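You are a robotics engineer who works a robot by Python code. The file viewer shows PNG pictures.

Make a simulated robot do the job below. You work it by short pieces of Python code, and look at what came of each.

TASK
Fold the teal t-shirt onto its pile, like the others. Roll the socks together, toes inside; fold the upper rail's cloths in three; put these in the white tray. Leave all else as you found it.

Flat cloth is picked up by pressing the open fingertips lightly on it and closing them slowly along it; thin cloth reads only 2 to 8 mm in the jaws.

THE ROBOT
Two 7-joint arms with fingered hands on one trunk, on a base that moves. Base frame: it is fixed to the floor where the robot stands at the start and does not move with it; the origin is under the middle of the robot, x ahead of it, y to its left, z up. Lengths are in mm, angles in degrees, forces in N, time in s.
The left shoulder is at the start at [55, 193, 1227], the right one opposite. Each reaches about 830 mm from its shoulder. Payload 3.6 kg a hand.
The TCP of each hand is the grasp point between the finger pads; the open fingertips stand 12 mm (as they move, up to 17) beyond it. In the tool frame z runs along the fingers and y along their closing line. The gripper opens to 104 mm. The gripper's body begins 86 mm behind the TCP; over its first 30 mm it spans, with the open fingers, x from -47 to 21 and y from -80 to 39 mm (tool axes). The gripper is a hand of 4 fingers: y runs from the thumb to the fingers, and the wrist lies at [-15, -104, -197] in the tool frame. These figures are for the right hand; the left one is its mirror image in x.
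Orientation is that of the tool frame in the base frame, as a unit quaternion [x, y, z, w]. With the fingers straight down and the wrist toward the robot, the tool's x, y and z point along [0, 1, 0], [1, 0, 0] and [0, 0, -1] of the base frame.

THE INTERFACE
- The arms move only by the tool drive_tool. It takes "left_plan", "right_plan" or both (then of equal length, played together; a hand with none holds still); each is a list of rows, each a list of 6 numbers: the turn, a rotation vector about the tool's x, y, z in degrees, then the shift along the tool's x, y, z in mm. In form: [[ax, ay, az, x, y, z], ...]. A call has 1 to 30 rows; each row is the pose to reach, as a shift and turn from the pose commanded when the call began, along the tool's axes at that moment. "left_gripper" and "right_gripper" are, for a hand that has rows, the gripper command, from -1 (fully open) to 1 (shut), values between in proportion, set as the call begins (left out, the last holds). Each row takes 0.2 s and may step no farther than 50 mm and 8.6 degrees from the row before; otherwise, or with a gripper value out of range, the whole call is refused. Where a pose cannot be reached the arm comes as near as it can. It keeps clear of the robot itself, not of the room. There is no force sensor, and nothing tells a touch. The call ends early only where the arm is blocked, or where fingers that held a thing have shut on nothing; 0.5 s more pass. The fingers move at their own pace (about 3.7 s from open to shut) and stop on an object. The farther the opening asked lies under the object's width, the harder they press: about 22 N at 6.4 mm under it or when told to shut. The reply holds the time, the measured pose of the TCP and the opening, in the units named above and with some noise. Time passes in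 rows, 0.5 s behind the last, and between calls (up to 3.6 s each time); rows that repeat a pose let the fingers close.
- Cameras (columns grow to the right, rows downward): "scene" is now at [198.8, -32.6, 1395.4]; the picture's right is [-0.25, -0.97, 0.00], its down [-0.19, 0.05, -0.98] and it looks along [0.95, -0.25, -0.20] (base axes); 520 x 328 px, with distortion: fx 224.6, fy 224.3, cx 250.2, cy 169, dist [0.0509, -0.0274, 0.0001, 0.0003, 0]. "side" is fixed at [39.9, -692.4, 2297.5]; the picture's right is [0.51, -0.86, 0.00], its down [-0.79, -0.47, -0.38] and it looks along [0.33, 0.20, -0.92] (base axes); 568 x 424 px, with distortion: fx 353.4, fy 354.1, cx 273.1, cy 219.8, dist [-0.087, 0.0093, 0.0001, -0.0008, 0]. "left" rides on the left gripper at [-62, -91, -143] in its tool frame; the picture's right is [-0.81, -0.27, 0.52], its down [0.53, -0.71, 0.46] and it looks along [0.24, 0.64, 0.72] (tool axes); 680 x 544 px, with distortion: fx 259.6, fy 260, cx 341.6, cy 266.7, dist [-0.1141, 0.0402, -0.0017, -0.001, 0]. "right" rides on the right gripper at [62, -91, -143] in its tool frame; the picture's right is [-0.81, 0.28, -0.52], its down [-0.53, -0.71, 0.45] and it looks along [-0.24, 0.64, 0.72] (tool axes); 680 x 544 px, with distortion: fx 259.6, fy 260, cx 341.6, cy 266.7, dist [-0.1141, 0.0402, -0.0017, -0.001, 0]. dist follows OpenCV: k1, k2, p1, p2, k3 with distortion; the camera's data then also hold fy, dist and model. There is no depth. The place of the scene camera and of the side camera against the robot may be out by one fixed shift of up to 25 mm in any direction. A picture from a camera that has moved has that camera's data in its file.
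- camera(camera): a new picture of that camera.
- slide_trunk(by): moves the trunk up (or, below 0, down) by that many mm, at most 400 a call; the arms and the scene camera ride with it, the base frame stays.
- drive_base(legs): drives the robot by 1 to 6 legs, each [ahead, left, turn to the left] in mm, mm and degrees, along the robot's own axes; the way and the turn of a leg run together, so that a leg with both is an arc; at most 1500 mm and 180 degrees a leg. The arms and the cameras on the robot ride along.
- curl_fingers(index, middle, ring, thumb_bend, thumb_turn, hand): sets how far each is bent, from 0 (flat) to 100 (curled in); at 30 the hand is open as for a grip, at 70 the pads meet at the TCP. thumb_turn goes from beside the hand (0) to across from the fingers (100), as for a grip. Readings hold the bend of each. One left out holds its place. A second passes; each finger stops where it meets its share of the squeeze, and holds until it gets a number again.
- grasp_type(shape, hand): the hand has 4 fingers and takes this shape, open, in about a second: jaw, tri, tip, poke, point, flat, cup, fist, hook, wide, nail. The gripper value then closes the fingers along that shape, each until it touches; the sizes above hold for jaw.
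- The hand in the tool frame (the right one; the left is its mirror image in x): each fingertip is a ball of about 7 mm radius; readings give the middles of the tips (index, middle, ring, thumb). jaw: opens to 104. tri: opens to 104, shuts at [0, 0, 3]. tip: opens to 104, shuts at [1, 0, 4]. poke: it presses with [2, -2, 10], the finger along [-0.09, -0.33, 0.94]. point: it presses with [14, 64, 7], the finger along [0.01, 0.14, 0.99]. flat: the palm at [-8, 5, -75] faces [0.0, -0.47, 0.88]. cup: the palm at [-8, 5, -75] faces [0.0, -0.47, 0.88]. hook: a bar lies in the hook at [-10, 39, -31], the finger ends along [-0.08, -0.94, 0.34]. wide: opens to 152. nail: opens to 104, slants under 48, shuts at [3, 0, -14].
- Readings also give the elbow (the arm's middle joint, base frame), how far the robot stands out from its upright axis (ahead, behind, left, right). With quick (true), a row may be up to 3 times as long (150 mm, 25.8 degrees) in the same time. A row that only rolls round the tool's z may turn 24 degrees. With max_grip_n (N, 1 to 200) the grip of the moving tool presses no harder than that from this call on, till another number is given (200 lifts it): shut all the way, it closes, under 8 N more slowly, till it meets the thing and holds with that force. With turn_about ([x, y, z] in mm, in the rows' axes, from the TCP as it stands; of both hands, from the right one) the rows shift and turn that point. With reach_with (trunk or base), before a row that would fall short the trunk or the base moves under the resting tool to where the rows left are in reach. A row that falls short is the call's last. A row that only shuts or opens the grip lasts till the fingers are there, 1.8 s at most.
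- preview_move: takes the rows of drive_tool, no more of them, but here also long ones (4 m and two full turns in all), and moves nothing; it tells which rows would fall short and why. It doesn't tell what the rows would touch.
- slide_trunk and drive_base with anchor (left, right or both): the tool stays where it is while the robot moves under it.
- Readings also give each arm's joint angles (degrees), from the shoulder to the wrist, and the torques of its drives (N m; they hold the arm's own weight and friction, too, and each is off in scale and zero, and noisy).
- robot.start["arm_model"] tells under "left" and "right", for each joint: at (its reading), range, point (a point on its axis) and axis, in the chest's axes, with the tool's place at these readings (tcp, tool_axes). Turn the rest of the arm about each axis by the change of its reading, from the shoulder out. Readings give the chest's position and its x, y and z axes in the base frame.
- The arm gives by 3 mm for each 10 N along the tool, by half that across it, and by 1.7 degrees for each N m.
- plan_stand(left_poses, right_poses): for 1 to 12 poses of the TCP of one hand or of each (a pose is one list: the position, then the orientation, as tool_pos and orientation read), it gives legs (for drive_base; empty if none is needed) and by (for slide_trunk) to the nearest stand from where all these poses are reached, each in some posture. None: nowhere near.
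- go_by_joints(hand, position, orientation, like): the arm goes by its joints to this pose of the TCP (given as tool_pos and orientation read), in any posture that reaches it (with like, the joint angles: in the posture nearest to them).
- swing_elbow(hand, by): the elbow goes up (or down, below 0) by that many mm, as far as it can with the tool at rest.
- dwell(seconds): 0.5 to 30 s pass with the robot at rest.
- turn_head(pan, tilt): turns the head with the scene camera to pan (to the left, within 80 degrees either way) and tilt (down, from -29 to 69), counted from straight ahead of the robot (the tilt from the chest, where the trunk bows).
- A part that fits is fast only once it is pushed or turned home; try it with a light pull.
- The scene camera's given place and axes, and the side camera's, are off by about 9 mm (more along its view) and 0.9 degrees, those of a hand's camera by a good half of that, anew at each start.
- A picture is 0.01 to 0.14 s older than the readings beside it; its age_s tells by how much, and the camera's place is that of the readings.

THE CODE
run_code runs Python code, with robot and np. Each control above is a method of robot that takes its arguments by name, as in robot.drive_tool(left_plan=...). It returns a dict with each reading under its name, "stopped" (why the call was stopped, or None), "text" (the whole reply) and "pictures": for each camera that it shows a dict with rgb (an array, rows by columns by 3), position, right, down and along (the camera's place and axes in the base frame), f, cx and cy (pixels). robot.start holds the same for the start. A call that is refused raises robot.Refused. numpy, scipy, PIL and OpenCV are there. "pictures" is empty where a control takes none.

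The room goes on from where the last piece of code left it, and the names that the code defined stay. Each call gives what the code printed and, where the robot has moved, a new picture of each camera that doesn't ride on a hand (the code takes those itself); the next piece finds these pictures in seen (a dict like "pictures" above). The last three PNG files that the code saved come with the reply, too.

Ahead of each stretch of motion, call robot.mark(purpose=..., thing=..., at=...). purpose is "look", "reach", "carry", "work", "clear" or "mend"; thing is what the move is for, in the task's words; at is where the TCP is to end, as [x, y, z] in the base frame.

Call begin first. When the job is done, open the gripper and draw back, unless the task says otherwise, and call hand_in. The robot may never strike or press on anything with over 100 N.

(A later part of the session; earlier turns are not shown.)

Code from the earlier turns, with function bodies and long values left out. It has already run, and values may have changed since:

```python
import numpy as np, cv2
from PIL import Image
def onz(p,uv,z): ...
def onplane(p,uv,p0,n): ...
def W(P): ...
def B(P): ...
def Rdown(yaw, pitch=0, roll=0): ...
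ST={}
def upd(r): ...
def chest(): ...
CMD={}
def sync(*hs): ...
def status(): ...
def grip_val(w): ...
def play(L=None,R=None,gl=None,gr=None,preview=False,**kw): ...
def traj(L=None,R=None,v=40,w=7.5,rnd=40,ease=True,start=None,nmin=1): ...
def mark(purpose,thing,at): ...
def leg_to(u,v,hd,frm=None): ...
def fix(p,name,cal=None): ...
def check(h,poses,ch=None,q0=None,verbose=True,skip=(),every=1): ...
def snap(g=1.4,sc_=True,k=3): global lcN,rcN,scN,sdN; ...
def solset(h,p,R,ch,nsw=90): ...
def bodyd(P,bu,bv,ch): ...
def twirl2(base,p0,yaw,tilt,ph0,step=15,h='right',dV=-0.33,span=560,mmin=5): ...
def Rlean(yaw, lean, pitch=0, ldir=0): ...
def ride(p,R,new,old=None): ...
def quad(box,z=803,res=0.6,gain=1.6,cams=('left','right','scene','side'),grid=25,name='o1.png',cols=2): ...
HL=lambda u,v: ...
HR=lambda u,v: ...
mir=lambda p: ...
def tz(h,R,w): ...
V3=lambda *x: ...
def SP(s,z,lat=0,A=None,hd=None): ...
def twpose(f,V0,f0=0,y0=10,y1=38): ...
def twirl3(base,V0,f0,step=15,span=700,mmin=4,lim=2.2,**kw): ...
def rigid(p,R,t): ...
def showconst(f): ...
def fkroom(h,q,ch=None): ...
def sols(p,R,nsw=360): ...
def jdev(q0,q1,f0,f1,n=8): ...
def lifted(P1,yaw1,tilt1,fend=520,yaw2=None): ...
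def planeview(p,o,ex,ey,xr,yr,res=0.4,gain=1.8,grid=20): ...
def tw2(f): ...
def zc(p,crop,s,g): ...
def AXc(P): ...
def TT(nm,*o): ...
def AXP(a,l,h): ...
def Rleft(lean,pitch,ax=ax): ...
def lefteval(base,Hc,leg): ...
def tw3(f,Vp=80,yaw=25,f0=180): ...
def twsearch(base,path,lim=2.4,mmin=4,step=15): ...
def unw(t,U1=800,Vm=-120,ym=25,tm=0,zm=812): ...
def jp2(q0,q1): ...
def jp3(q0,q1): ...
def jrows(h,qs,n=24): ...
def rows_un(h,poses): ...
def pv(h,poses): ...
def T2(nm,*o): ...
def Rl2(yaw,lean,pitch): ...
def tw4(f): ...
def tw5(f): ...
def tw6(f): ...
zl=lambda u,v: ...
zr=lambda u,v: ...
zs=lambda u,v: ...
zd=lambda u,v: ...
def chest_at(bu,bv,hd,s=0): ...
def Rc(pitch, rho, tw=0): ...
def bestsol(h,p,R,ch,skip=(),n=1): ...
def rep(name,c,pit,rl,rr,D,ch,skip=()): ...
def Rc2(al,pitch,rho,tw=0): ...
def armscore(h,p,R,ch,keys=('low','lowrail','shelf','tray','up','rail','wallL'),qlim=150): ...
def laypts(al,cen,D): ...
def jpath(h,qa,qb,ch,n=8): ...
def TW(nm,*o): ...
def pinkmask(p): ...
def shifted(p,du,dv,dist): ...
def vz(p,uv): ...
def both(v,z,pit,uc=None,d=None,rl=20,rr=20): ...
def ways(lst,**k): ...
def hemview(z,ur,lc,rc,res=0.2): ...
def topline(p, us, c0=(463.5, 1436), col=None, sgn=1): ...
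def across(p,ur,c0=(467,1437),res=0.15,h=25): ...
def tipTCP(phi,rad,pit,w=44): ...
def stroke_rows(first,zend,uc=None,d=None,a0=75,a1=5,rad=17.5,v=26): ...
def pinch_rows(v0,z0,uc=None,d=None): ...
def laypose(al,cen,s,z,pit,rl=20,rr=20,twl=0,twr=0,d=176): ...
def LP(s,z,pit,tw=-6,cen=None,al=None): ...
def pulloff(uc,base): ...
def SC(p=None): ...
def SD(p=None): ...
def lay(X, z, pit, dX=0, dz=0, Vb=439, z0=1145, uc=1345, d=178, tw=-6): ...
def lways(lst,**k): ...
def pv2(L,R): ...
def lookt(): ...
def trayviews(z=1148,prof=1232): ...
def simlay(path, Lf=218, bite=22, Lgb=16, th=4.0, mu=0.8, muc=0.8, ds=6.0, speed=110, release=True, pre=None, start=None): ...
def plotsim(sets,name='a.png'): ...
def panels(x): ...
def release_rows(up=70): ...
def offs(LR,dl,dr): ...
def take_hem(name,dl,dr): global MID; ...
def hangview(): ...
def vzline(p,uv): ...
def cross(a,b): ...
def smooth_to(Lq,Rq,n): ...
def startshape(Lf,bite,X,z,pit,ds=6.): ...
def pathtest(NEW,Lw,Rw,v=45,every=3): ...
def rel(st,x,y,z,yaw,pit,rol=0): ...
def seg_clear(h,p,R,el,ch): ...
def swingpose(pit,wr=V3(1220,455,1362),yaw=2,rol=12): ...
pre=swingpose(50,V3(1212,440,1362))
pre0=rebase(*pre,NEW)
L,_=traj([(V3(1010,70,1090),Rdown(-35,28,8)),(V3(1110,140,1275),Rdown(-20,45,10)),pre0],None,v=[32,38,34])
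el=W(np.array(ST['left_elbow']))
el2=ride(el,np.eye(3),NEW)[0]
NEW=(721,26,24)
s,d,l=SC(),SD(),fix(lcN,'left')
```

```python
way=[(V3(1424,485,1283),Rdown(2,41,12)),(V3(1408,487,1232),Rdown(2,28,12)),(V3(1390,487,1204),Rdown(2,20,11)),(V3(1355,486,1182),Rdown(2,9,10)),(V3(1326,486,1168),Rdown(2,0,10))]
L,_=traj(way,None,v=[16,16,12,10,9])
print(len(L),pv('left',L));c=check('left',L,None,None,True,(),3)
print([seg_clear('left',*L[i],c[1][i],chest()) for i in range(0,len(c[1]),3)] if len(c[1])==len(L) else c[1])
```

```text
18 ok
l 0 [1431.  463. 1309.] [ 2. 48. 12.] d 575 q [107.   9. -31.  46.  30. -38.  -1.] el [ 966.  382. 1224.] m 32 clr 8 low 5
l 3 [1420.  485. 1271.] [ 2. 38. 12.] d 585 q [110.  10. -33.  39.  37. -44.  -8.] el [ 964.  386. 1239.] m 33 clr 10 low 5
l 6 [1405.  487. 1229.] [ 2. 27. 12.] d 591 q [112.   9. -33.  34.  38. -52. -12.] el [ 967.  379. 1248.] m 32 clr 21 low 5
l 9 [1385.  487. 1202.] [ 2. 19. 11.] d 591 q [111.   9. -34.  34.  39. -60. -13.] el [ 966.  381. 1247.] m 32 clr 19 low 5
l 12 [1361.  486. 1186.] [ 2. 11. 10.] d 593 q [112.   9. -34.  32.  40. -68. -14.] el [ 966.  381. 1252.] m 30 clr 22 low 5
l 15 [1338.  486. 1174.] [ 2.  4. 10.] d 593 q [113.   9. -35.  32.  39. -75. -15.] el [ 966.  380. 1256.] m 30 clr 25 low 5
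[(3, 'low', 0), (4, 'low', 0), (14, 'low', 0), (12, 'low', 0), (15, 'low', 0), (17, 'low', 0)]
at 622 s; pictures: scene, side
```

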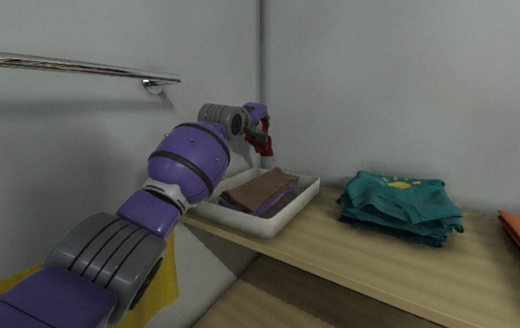

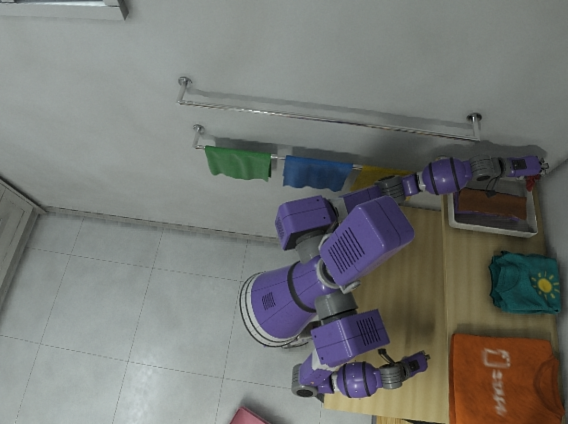

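```python
way=[(V3(1424,483,1283),Rdown(2,41,12)),(V3(1408,487,1232),Rdown(2,28,12)),(V3(1388,487,1204),Rdown(2,20,11)),(V3(1351,486,1182),Rdown(2,9,10)),(V3(1320,486,1168),Rdown(2,0,10))]
L,_=traj(way,None,v=[18,18,13,11,9])
assert pv('left',L)=='ok'
mark('carry','sock roll',L[-1][0])
r=play(L,None)
status()
snap(k=3,sc_=False)
def rollview():
    Image.fromarray(np.hstack([zc(lcN,(250,210,500,460),4,1.8),zc(scN,(200,120,300,220),10,1.8)])).save('z.png')
rollview()
```

```text
t 626.1 stopped: None base [725.3  24.3  23.8] chest [ 757.    40.2 1235.5] pitch 22.4 trunk [-456.0, 80.0] out [790.0, 260.0, 300.0, 400.0]
  left [1320.7  486.6 1168.1] [ 2.1 -0.2 10.2] w 18.9 elbow [ 963.2  385.1 1250. ] q [112.1, 10.2, -34.2, 34.7, 37.9, -79.8, -14.5] cmd-meas [-0.7 -0.6 -0.1]
  right [1171.7 -135.1  880. ] [23.8 14.9 -0. ] w 43.5 elbow [ 767.9 -260.5  957. ] q [-8.1, 13.3, 30.8, 137.0, 37.2, -61.5, -11.1] cmd-meas [-0.6 -0.3  0.1]
at 626 s; pictures: scene, side, h.png, z.png
```

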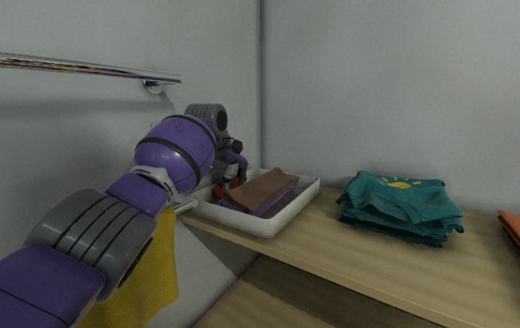

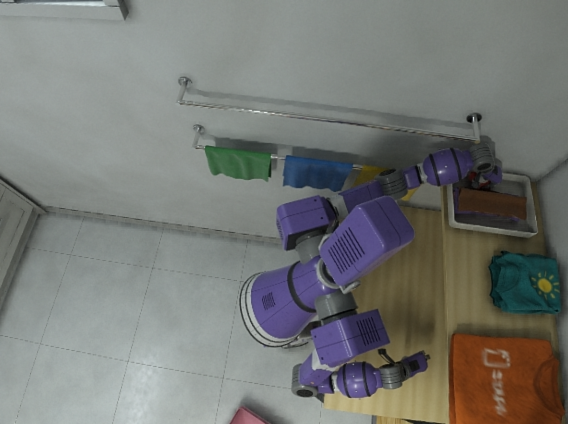

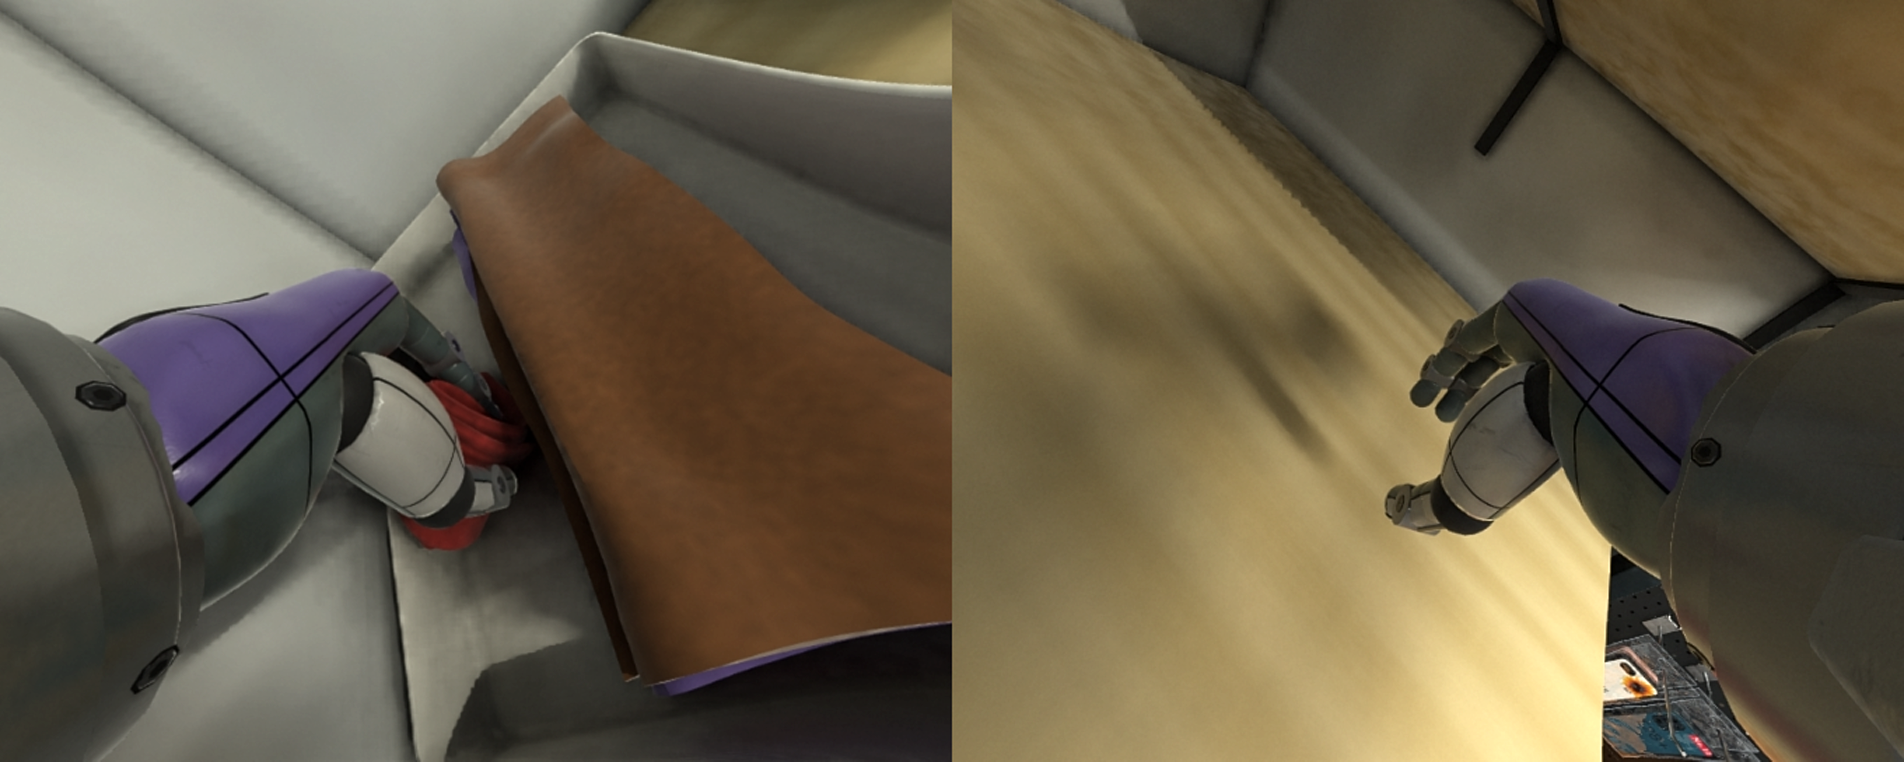

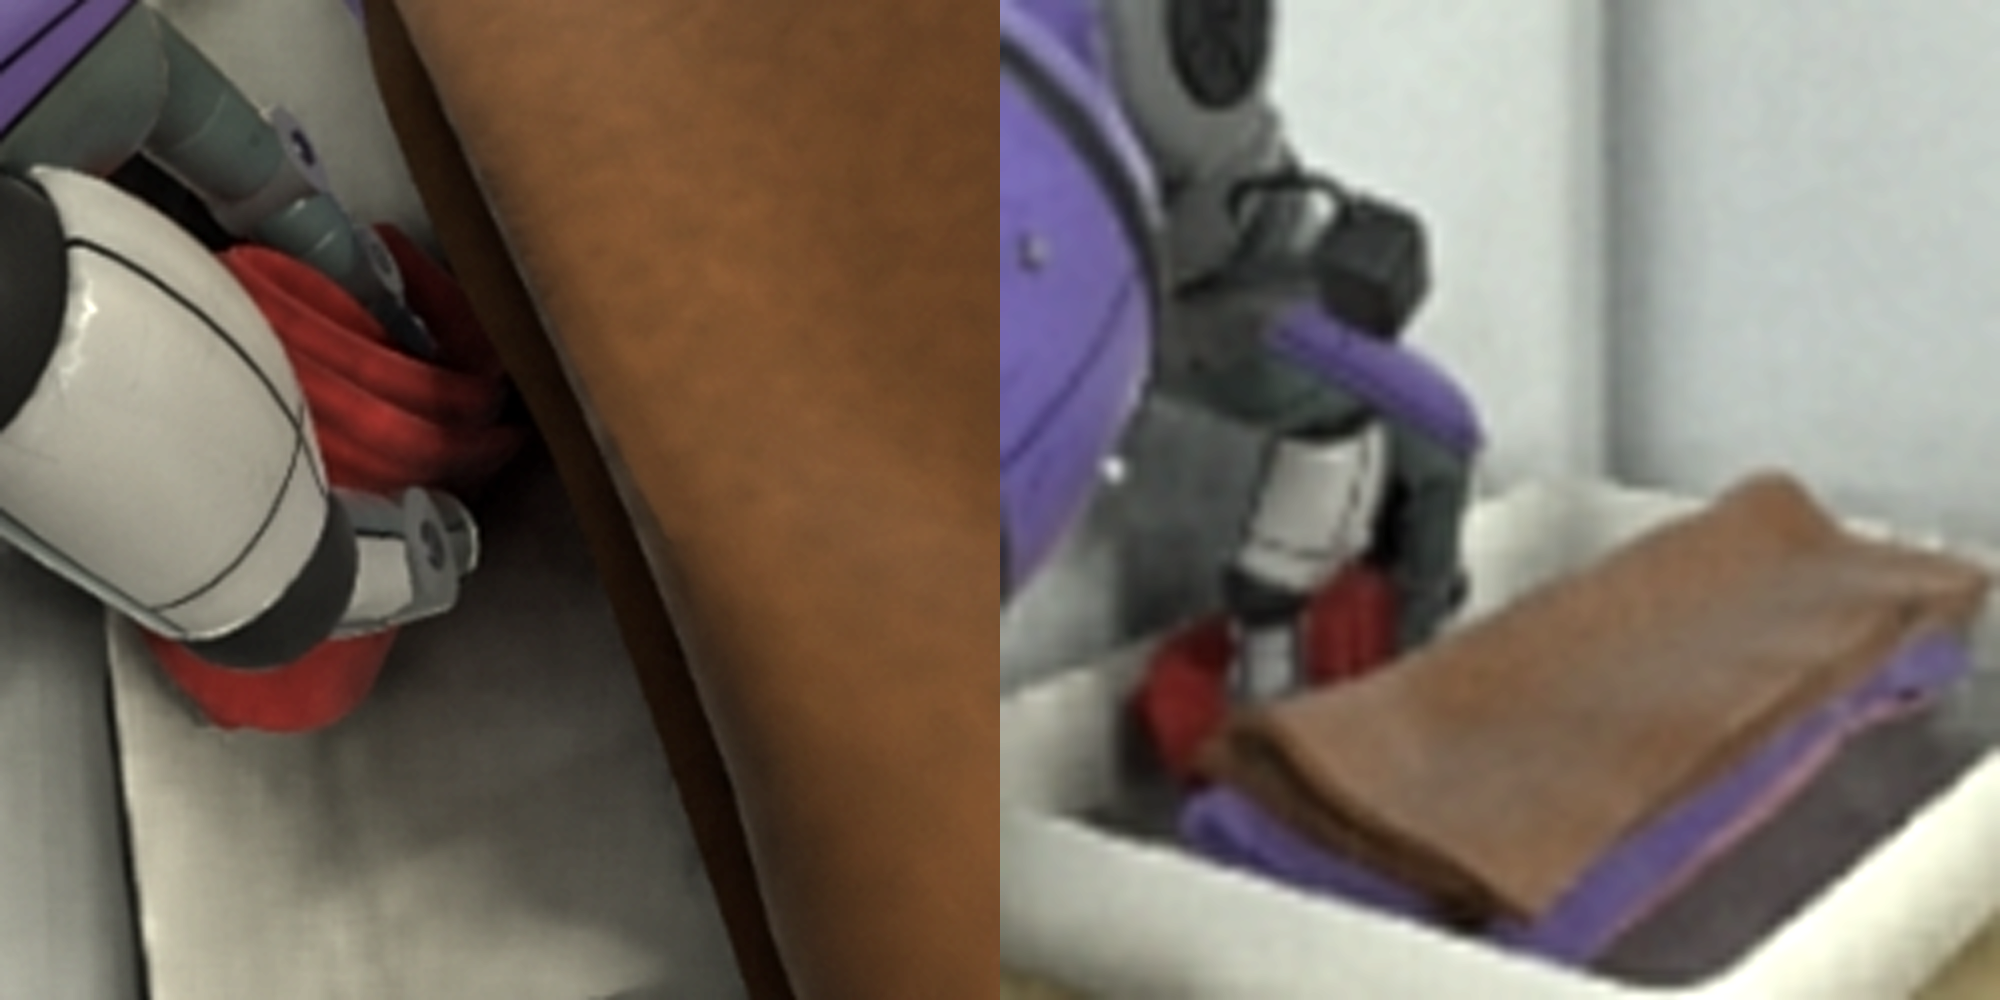

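```python
n=12
L=[(V3(1320+27*t,486,1168+5*t),Rdown(2,7.5*t,10)) for t in np.r_[0.03,np.arange(1,n)/(n-1)]]
print(pv('left',L))
assert pv('left',L)=='ok'
mark('clear','sock roll',L[-1][0])
r=play(L,None,gl=grip_val(88))
status();print(ST['left_fingertips'])
snap(k=3,sc_=False)
rollview()
```

```text
ok
t 628.9 stopped: None base [725.3  24.3  23.8] chest [ 757.    40.3 1235.5] pitch 22.4 trunk [-456.0, 80.0] out [830.0, 260.0, 300.0, 400.0]
  left [1347.   486.1 1172.9] [2.2 7.4 9.8] w 88.0 elbow [ 963.6  386.  1242. ] q [110.4, 10.0, -32.6, 35.9, 37.6, -72.3, -13.5] cmd-meas [-0.  -0.1  0.1]
  right [1171.7 -135.   880. ] [23.9 14.9 -0. ] w 43.5 elbow [ 767.9 -260.5  957. ] q [-8.1, 13.3, 30.8, 137.1, 37.2, -61.5, -11.1] cmd-meas [-0.5 -0.4  0.1]
[[-6.4, 51.7, 4.4], [11.8, 51.2, 3.7], [26.9, 52.5, 0.2], [0.2, -51.5, 2.6]]
at 629 s; pictures: scene, side, h.png, z.png
```

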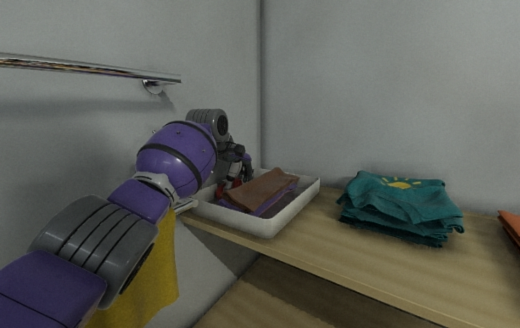

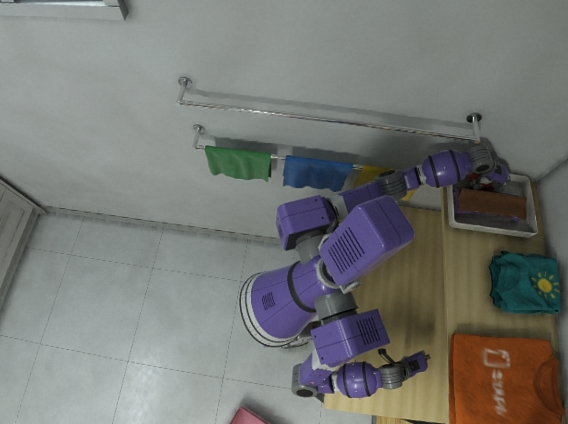

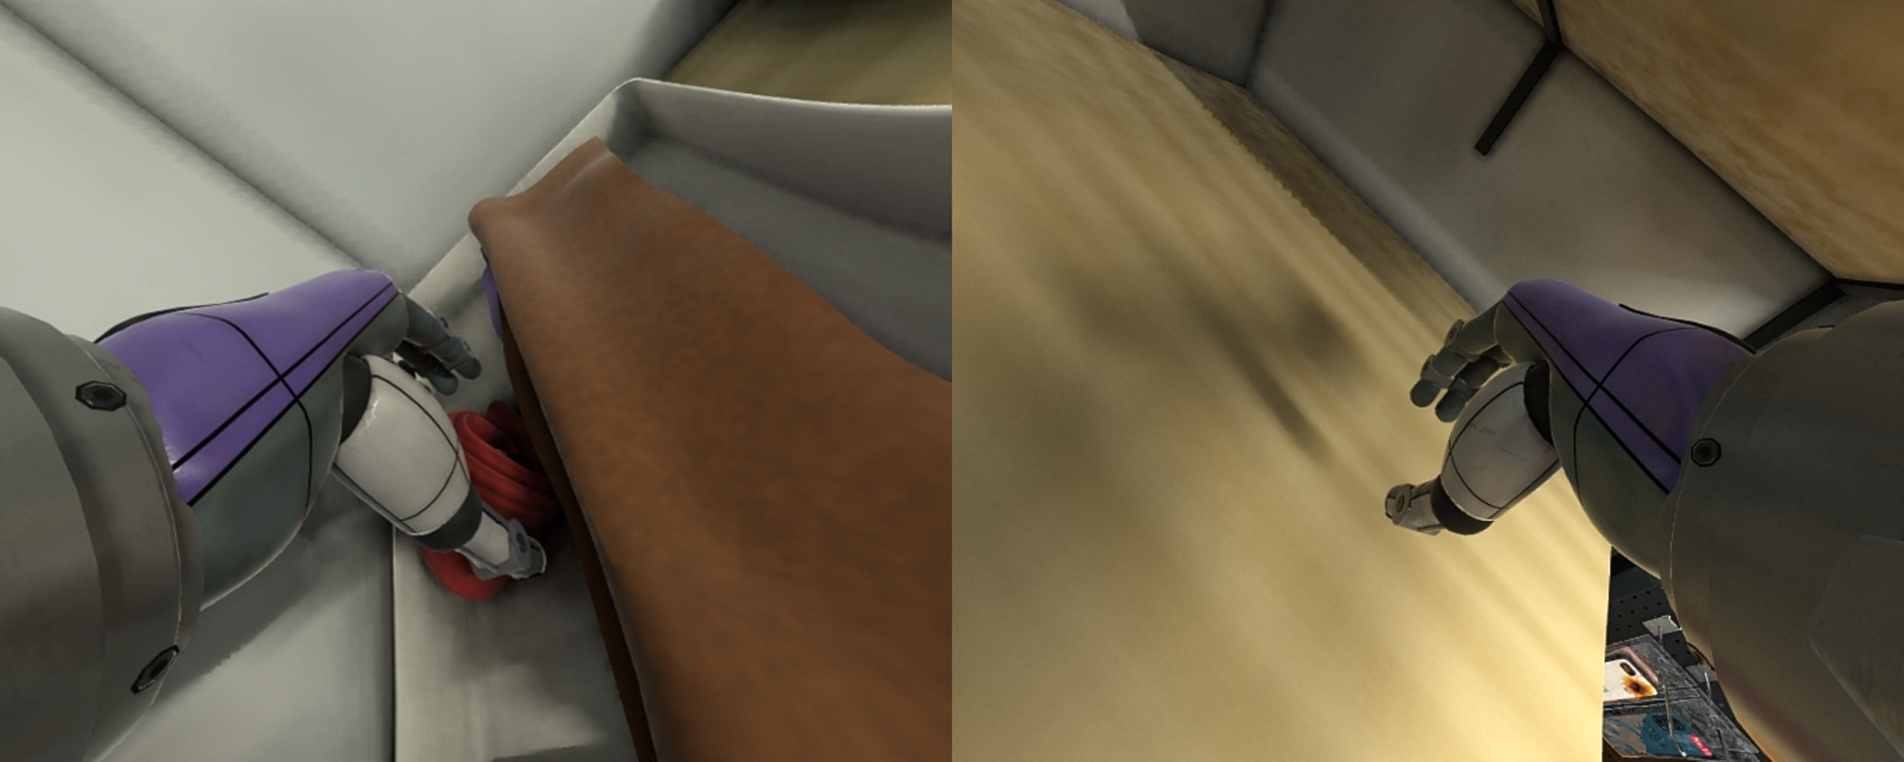

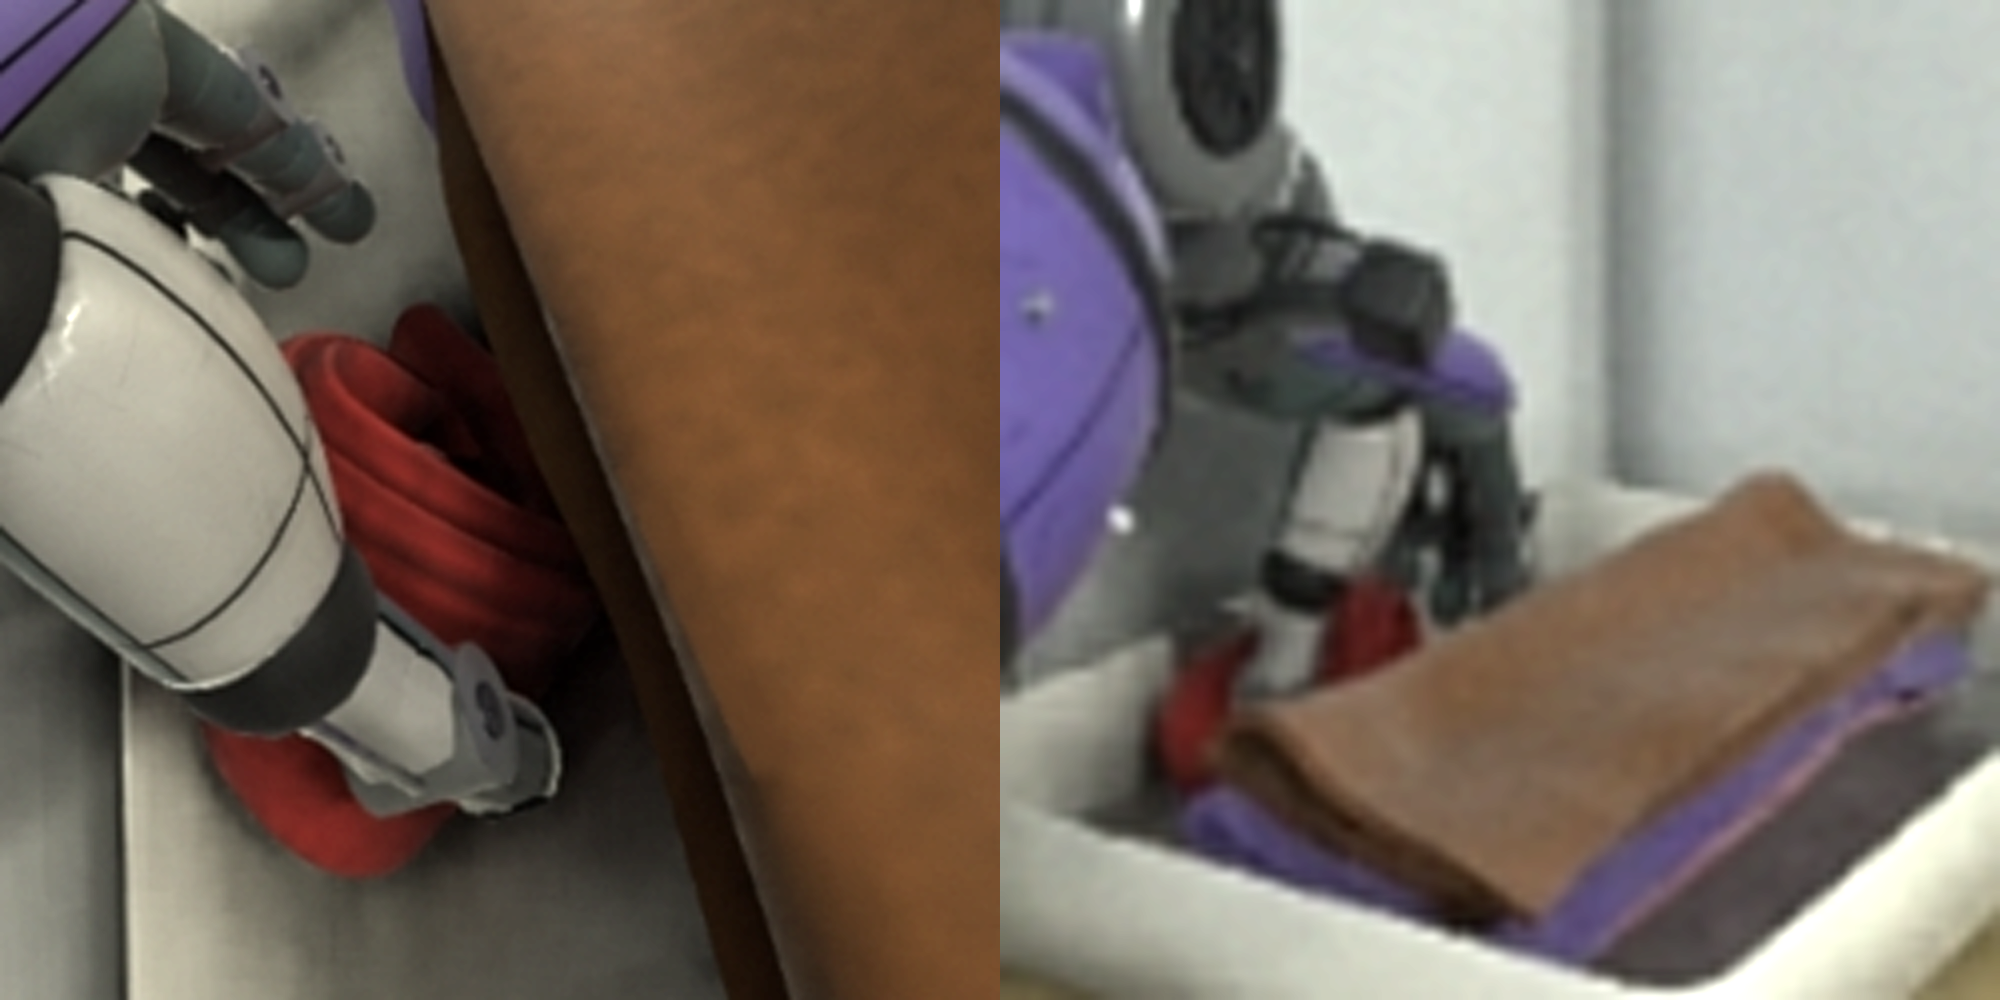

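```python
def from_thumb(U_,z_,pit,V_=486,rol=10):
    R_=Rdown(2,pit,rol);o=R_@np.array([0,-51.5,2.6]);return V3(U_-o[0],V_,z_-o[2]),R_
way=[from_thumb(1305,1180,13),from_thumb(1322,1195,20),from_thumb(1340,1207,26),from_thumb(1364,1240,38,482),from_thumb(1385,1275,48,462)]
for p,R_ in way: print(p.round(),(p+R_@[15,-104,-197]).round())
L,_=traj(way,None,v=[8,9,9,15,20])
print(len(L),pv('left',L));assert pv('left',L)=='ok'
mark('clear','sock roll',L[-1][0])
r=play(L,None)
status()
snap(k=4,sc_=False)
Image.fromarray(np.hstack([zc(scN,(190,140,320,240),9,1.8),cv2.resize(zc(sdN,(440,150,550,245),8,1.5),(1042,900))])).save('z.png')
```

```text
[1355.  486. 1194.] [1210.  461. 1362.]
[1370.  486. 1215.] [1205.  461. 1364.]
[1385.  486. 1232.] [1206.  460. 1363.]
[1403.  482. 1274.] [1201.  455. 1365.]
[1418.  462. 1315.] [1203.  435. 1369.]
15 ok
t 632.4 stopped: None base [725.3  24.3  23.8] chest [ 757.    40.1 1235.7] pitch 22.4 trunk [-456.0, 80.0] out [860.0, 260.0, 300.0, 400.0]
  left [1418.4  462.1 1314.2] [ 1.7 47.8 10.2] w 88.0 elbow [ 961.6  389.  1217. ] q [105.5, 10.5, -27.9, 50.5, 32.0, -41.3, -2.9] cmd-meas [-0.9 -0.1  0.8]
  right [1171.8 -135.2  879.9] [23.8 14.9 -0. ] w 43.5 elbow [ 767.  -260.1  957. ] q [-8.2, 13.3, 30.7, 137.0, 37.2, -61.5, -11.1] cmd-meas [-0.7 -0.3  0.2]
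at 632 s; pictures: scene, side, h.png
```

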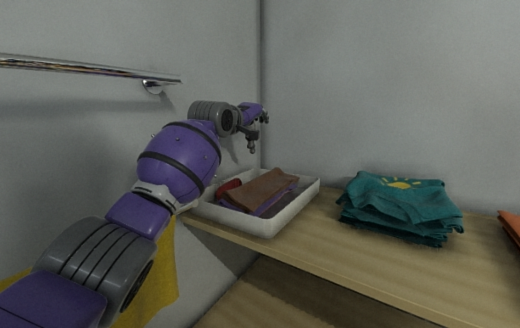

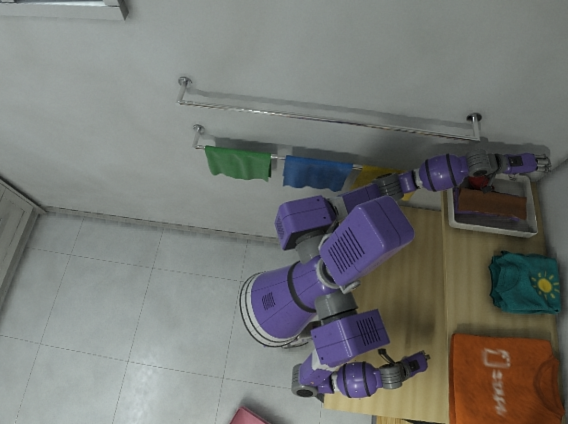

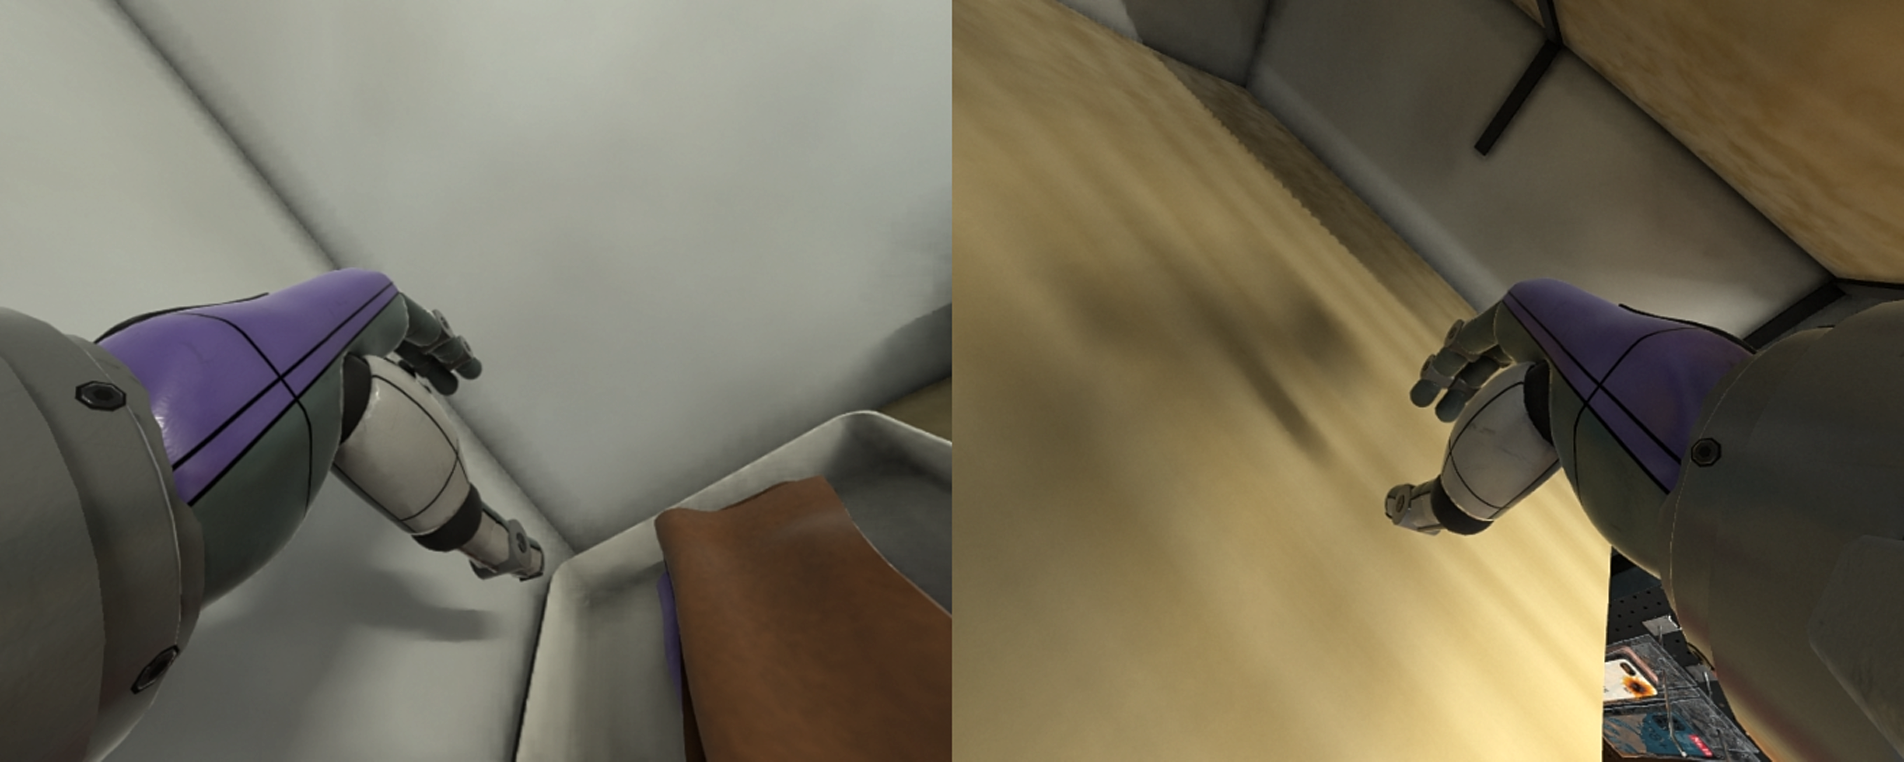

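View /workdir/runs/start0/z.png

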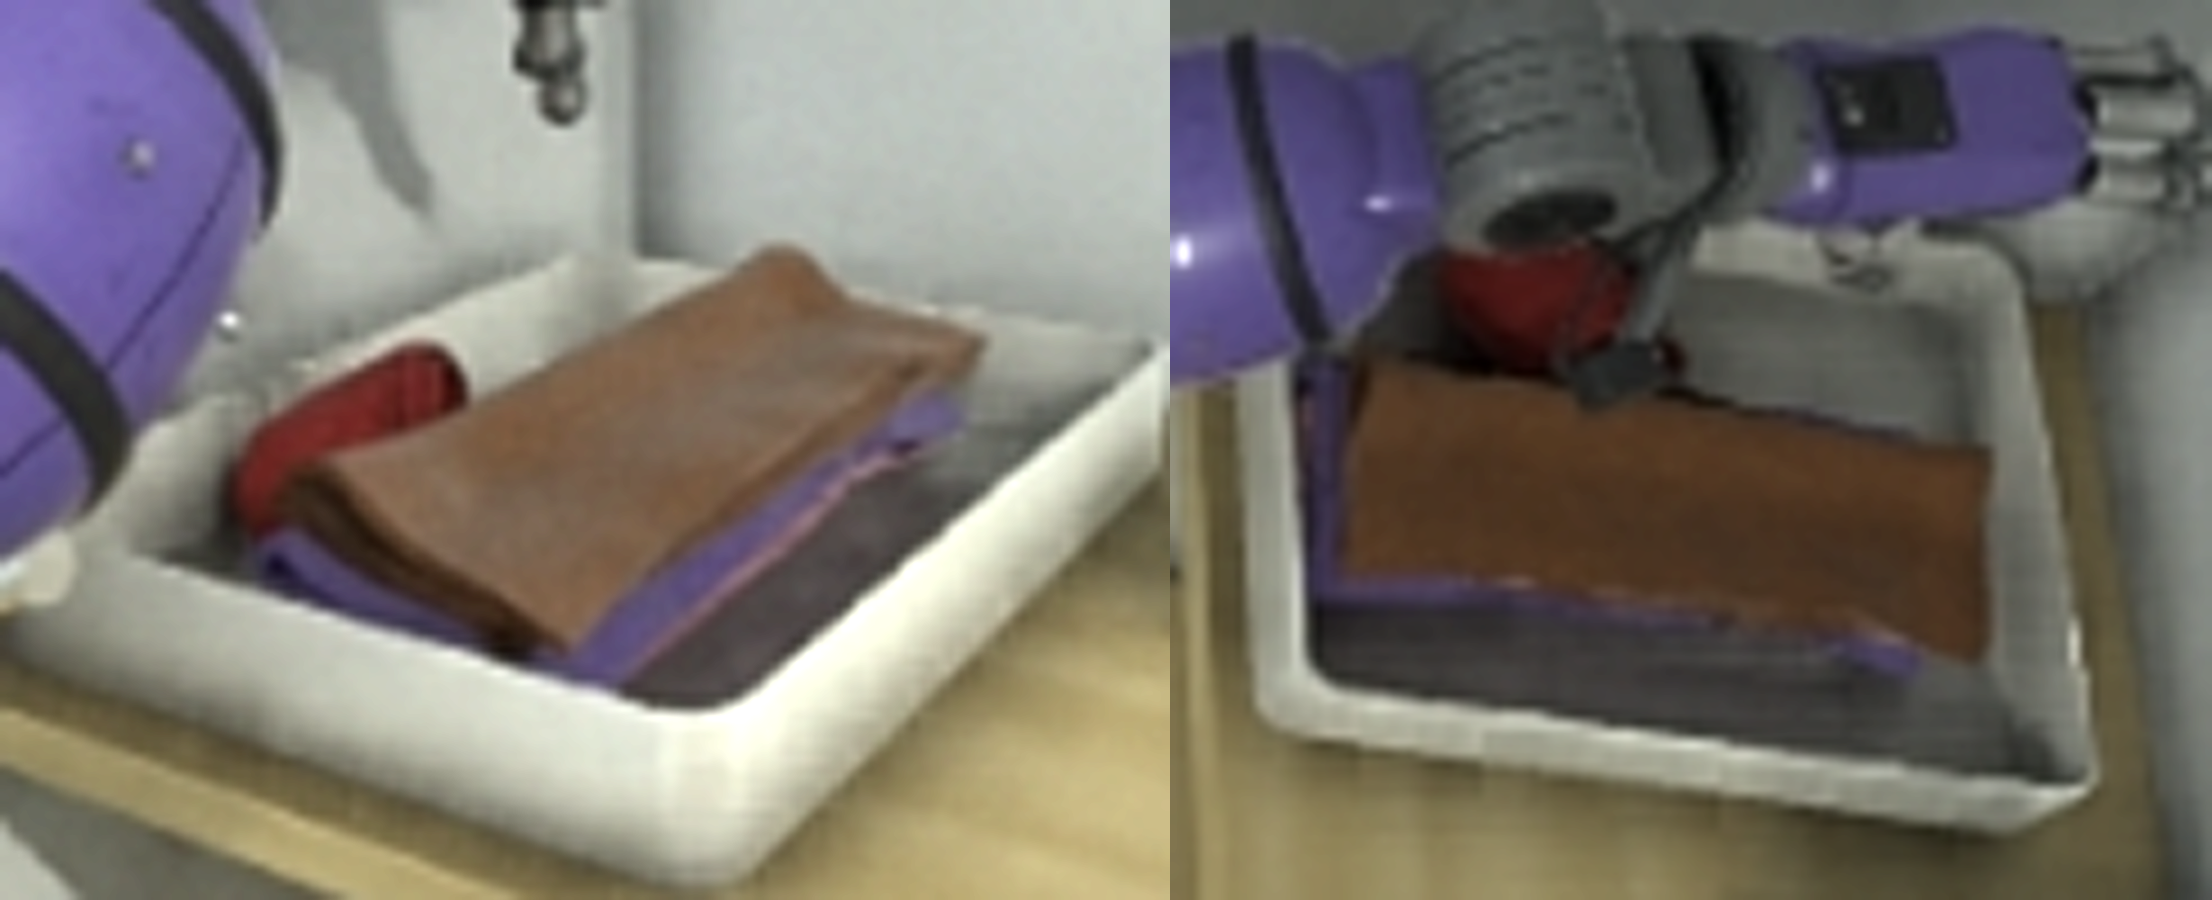

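```python
s,d,l=SC(),SD(),fix(lcN,'left')
print('cuff corner',[W(onz(d,(494.4,187.5),z)).round() for z in (1150,1160)])
TW('top front',(s,(237,178.5)),(d,(487,180)))
TW('rear',(s,(216,195)),(d,(469.5,179)))
for U_ in (1310,1330,1350): print(U_,W(onplane(s,(237,178.3),B(V3(U_,0,0)),B(V3(1,0,0)))).round())
Image.fromarray(np.vstack([np.hstack([planeview(c,V3(0,0,z),V3(1,0,0),V3(0,1,0),(1230,1430),(420,560),0.3,g,20) for z in (1150,1175,1195)]) for c,g in((d,2.0),(s,1.7))])).save('a.png')
```

```text
cuff corner [array([1384.,  489., 1150.]), array([1377.,  483., 1160.])]
top front [1324.4  476.1 1206.6] err [4.3 4.3]
rear [1275.8  499.8 1170.4] err [2.7 2.7]
1310 [1310.  460. 1213.]
1330 [1330.  475. 1205.]
1350 [1350.  490. 1197.]
at 632 s; pictures: none, as the robot has not moved
```

View /workdir/runs/start0/a.png

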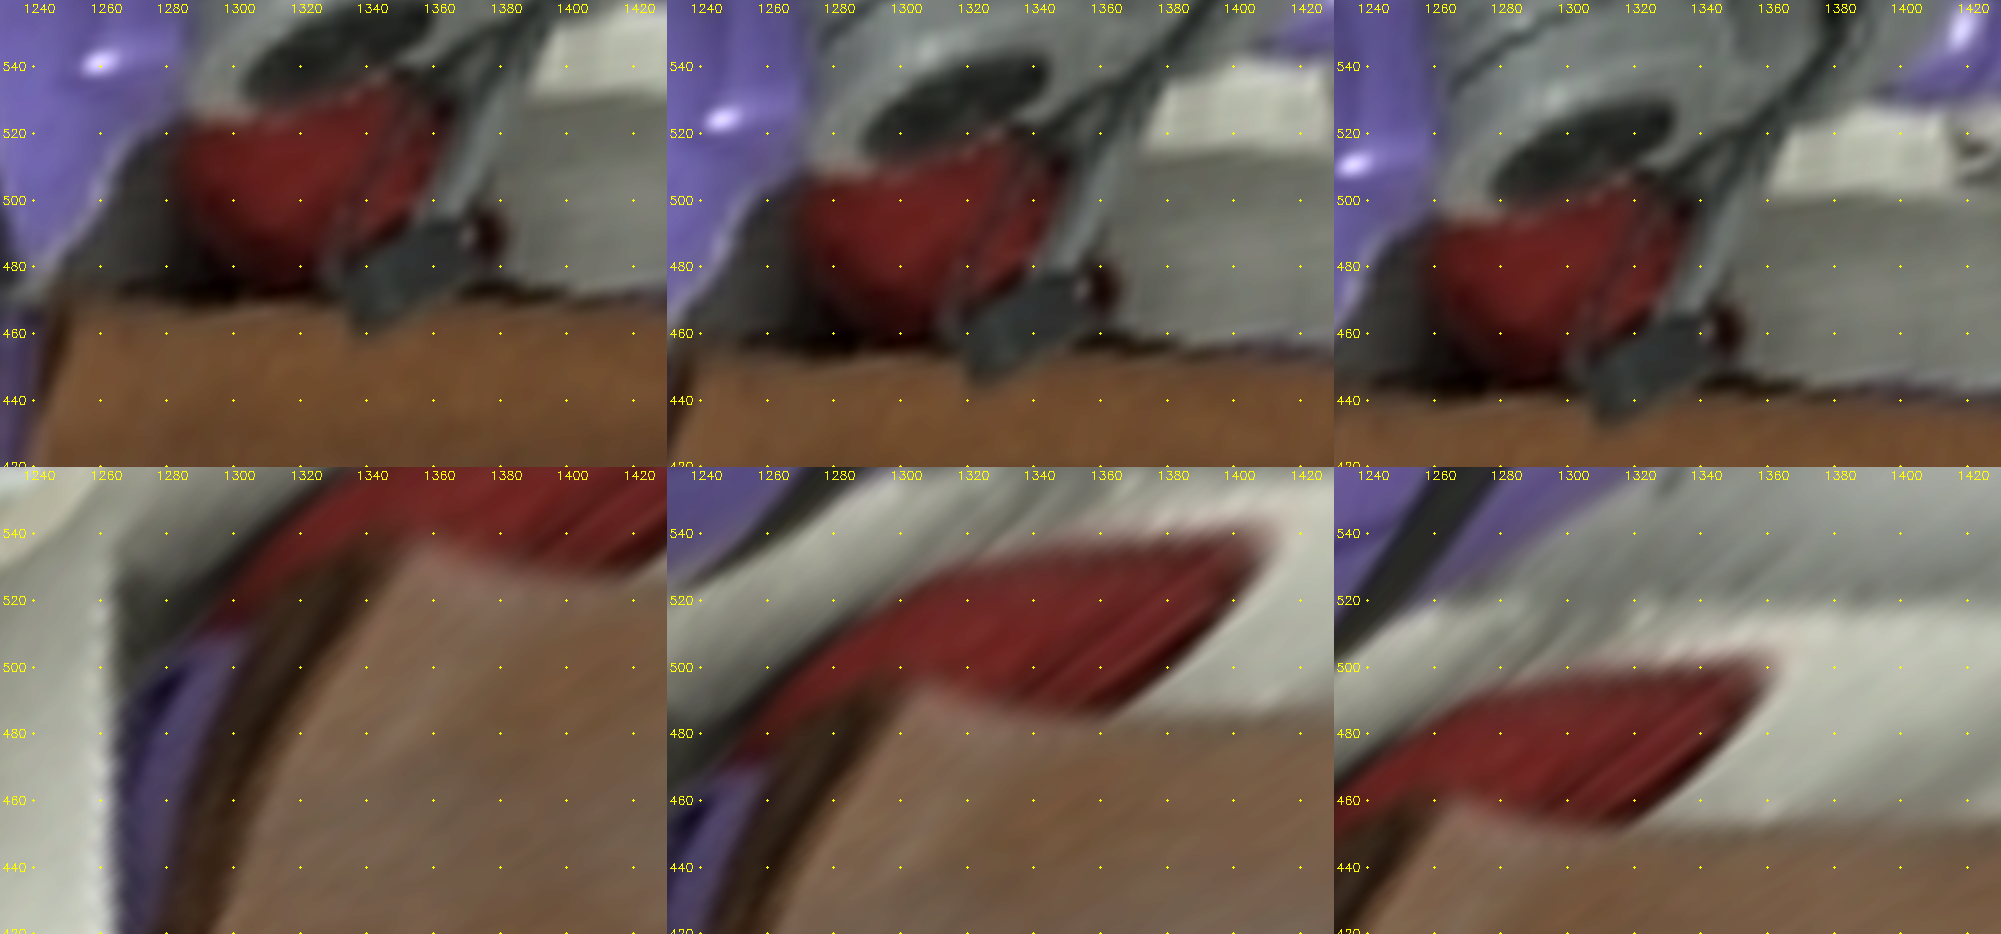

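```python
appr=[(V3(1375,468,1272),Rdown(12,30,11)),(V3(1312,478,1238),Rdown(22,6,12))]
push=[(V3(1292,481,1200),Rdown(22,-3,12)),(V3(1330,483,1196),Rdown(20,3,12)),(V3(1378,483,1192),Rdown(16,16,12)),(V3(1395,476,1245),Rdown(16,28,12))]
L,_=traj(appr+push,None,v=[14,12,12,10,10,15])
print(len(L),pv('left',L[::2]));c=check('left',L,None,None,True,(),3)
print([seg_clear('left',*L[i],c[1][i],chest()) for i in range(0,len(c[1]),2)])
for p,R_ in appr+push:
    wr=p+R_@[15,-104,-197];print(p,wr.round(),round(np.linalg.norm(wr-V3(min(wr[0],1180),469,1437))))
```

```text
26 ok
l 0 [1413.  463. 1310.] [ 3. 46. 10.] d 564 q [105.  10. -26.  53.  29. -45.  -1.] el [ 962.  388. 1213.] m 33 clr 0 low 5
l 3 [1383.  467. 1282.] [10. 34. 10.] d 555 q [104.   9. -25.  57.  19. -62.   4.] el [ 965.  383. 1211.] m 32 clr 6 low 5
l 6 [1353.  472. 1260.] [16. 22. 11.] d 560 q [107.   7. -24.  55.  15. -76.   5.] el [ 970.  375. 1225.] m 30 clr 12 up 0
l 9 [1323.  476. 1242.] [21.  9. 12.] d 575 q [112.   5. -24.  46.  13. -87.   5.] el [ 975.  364. 1251.] m 28 clr 10 up 0
l 12 [1300.  480. 1216.] [22.  1. 12.] d 579 q [112.   5. -25.  43.  14. -92.   3.] el [ 974.  366. 1252.] m 23 clr 6 up 0
l 15 [1317.  482. 1197.] [21.  1. 12.] d 588 q [113.   4. -25.  37.  14. -87.   2.] el [ 977.  359. 1256.] m 27 clr 20 up 0
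l 18 [1346.  483. 1195.] [19.  7. 12.] d 589 q [111.   3. -24.  35.  13. -78.   2.] el [ 980.  355. 1250.] m 26 clr 30 wallL 4
l 21 [1374.  482. 1199.] [16. 16. 12.] d 585 q [108.   4. -24.  39.  13. -69.   2.] el [ 979.  357. 1232.] m 27 clr 34 low 5
l 24 [1393.  477. 1238.] [16. 26. 12.] d 577 q [107.   3. -24.  45.  10. -63.   6.] el [ 979.  357. 1223.] m 26 clr 32 low 5
[(-4, 'low', 0), (-1, 'low', 0), (4, 'low', 0), (10, 'low', 0), (10, 'rail', 4), (10, 'rail', 4), (6, 'rail', 4), (15, 'rail', 4), (25, 'rail', 4), (35, 'rail', 4), (32, 'low', 0), (28, 'low', 0), (27, 'low', 0)]
[1375.  468. 1272.] [1196.  407. 1390.] 80
[1312.  478. 1238.] [1207.  407. 1422.] 69
[1292.  481. 1200.] [1215.  422. 1401.] 69
[1330.  483. 1196.] [1232.  419. 1386.] 88
[1378.  483. 1192.] [1237.  415. 1352.] 116
[1395.  476. 1245.] [1226.  400. 1369.] 107
at 632 s; pictures: scene, side
```

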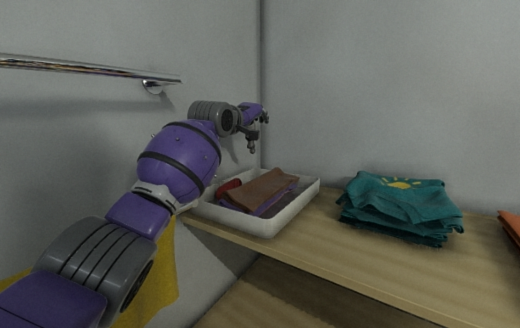

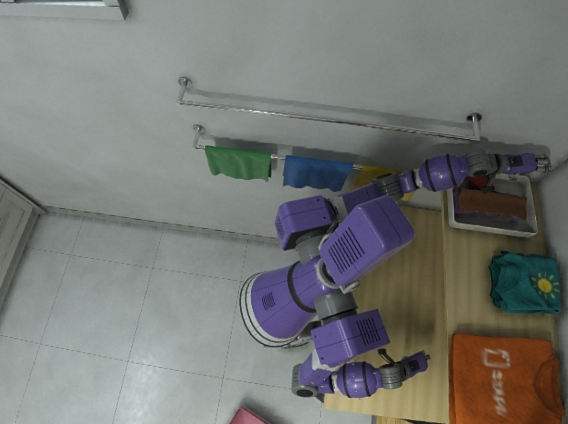

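```python
appr=[(V3(1380,466,1275),Rdown(14,31,14)),(V3(1316,477,1238),Rdown(25,6,18))]
for p,R_ in appr:
    wr=p+R_@[15,-104,-197];print(p,wr.round(),round(np.linalg.norm(wr-V3(min(wr[0],1180),469,1437))))
L,_=traj(appr,None,v=[11,10])
print(len(L),pv('left',L));assert pv('left',L)=='ok'
mark('mend','sock roll',L[-1][0])
r=play(L,None,gl=grip_val(4),max_grip_n=12)
status()
snap(k=4,sc_=False)
Image.fromarray(np.hstack([zc(lcN,(250,230,500,480),4,1.8),zc(scN,(200,120,300,220),10,1.8)])).save('z.png')
```

```text
[1380.  466. 1275.] [1204.  388. 1388.] 97
[1316.  477. 1238.] [1224.  383. 1418.] 99
14 ok
t 635.7 stopped: None base [725.3  24.3  23.8] chest [ 756.8   40.1 1235.7] pitch 22.4 trunk [-456.0, 80.0] out [770.0, 260.0, 270.0, 400.0]
  left [1316.2  476.8 1238.3] [24.7  5.7 18. ] w 5.2 elbow [ 976.   355.9 1272. ] q [116.0, 4.4, -35.7, 39.9, 15.2, -88.2, 9.1] cmd-meas [-0.2  0.2 -0.3]
  right [1171.7 -135.1  880. ] [23.8 14.9 -0. ] w 43.5 elbow [ 767.  -260.1  957. ] q [-8.2, 13.3, 30.7, 137.0, 37.2, -61.5, -11.1] cmd-meas [-0.6 -0.3  0.1]
at 636 s; pictures: scene, side, h.png, z.png
```

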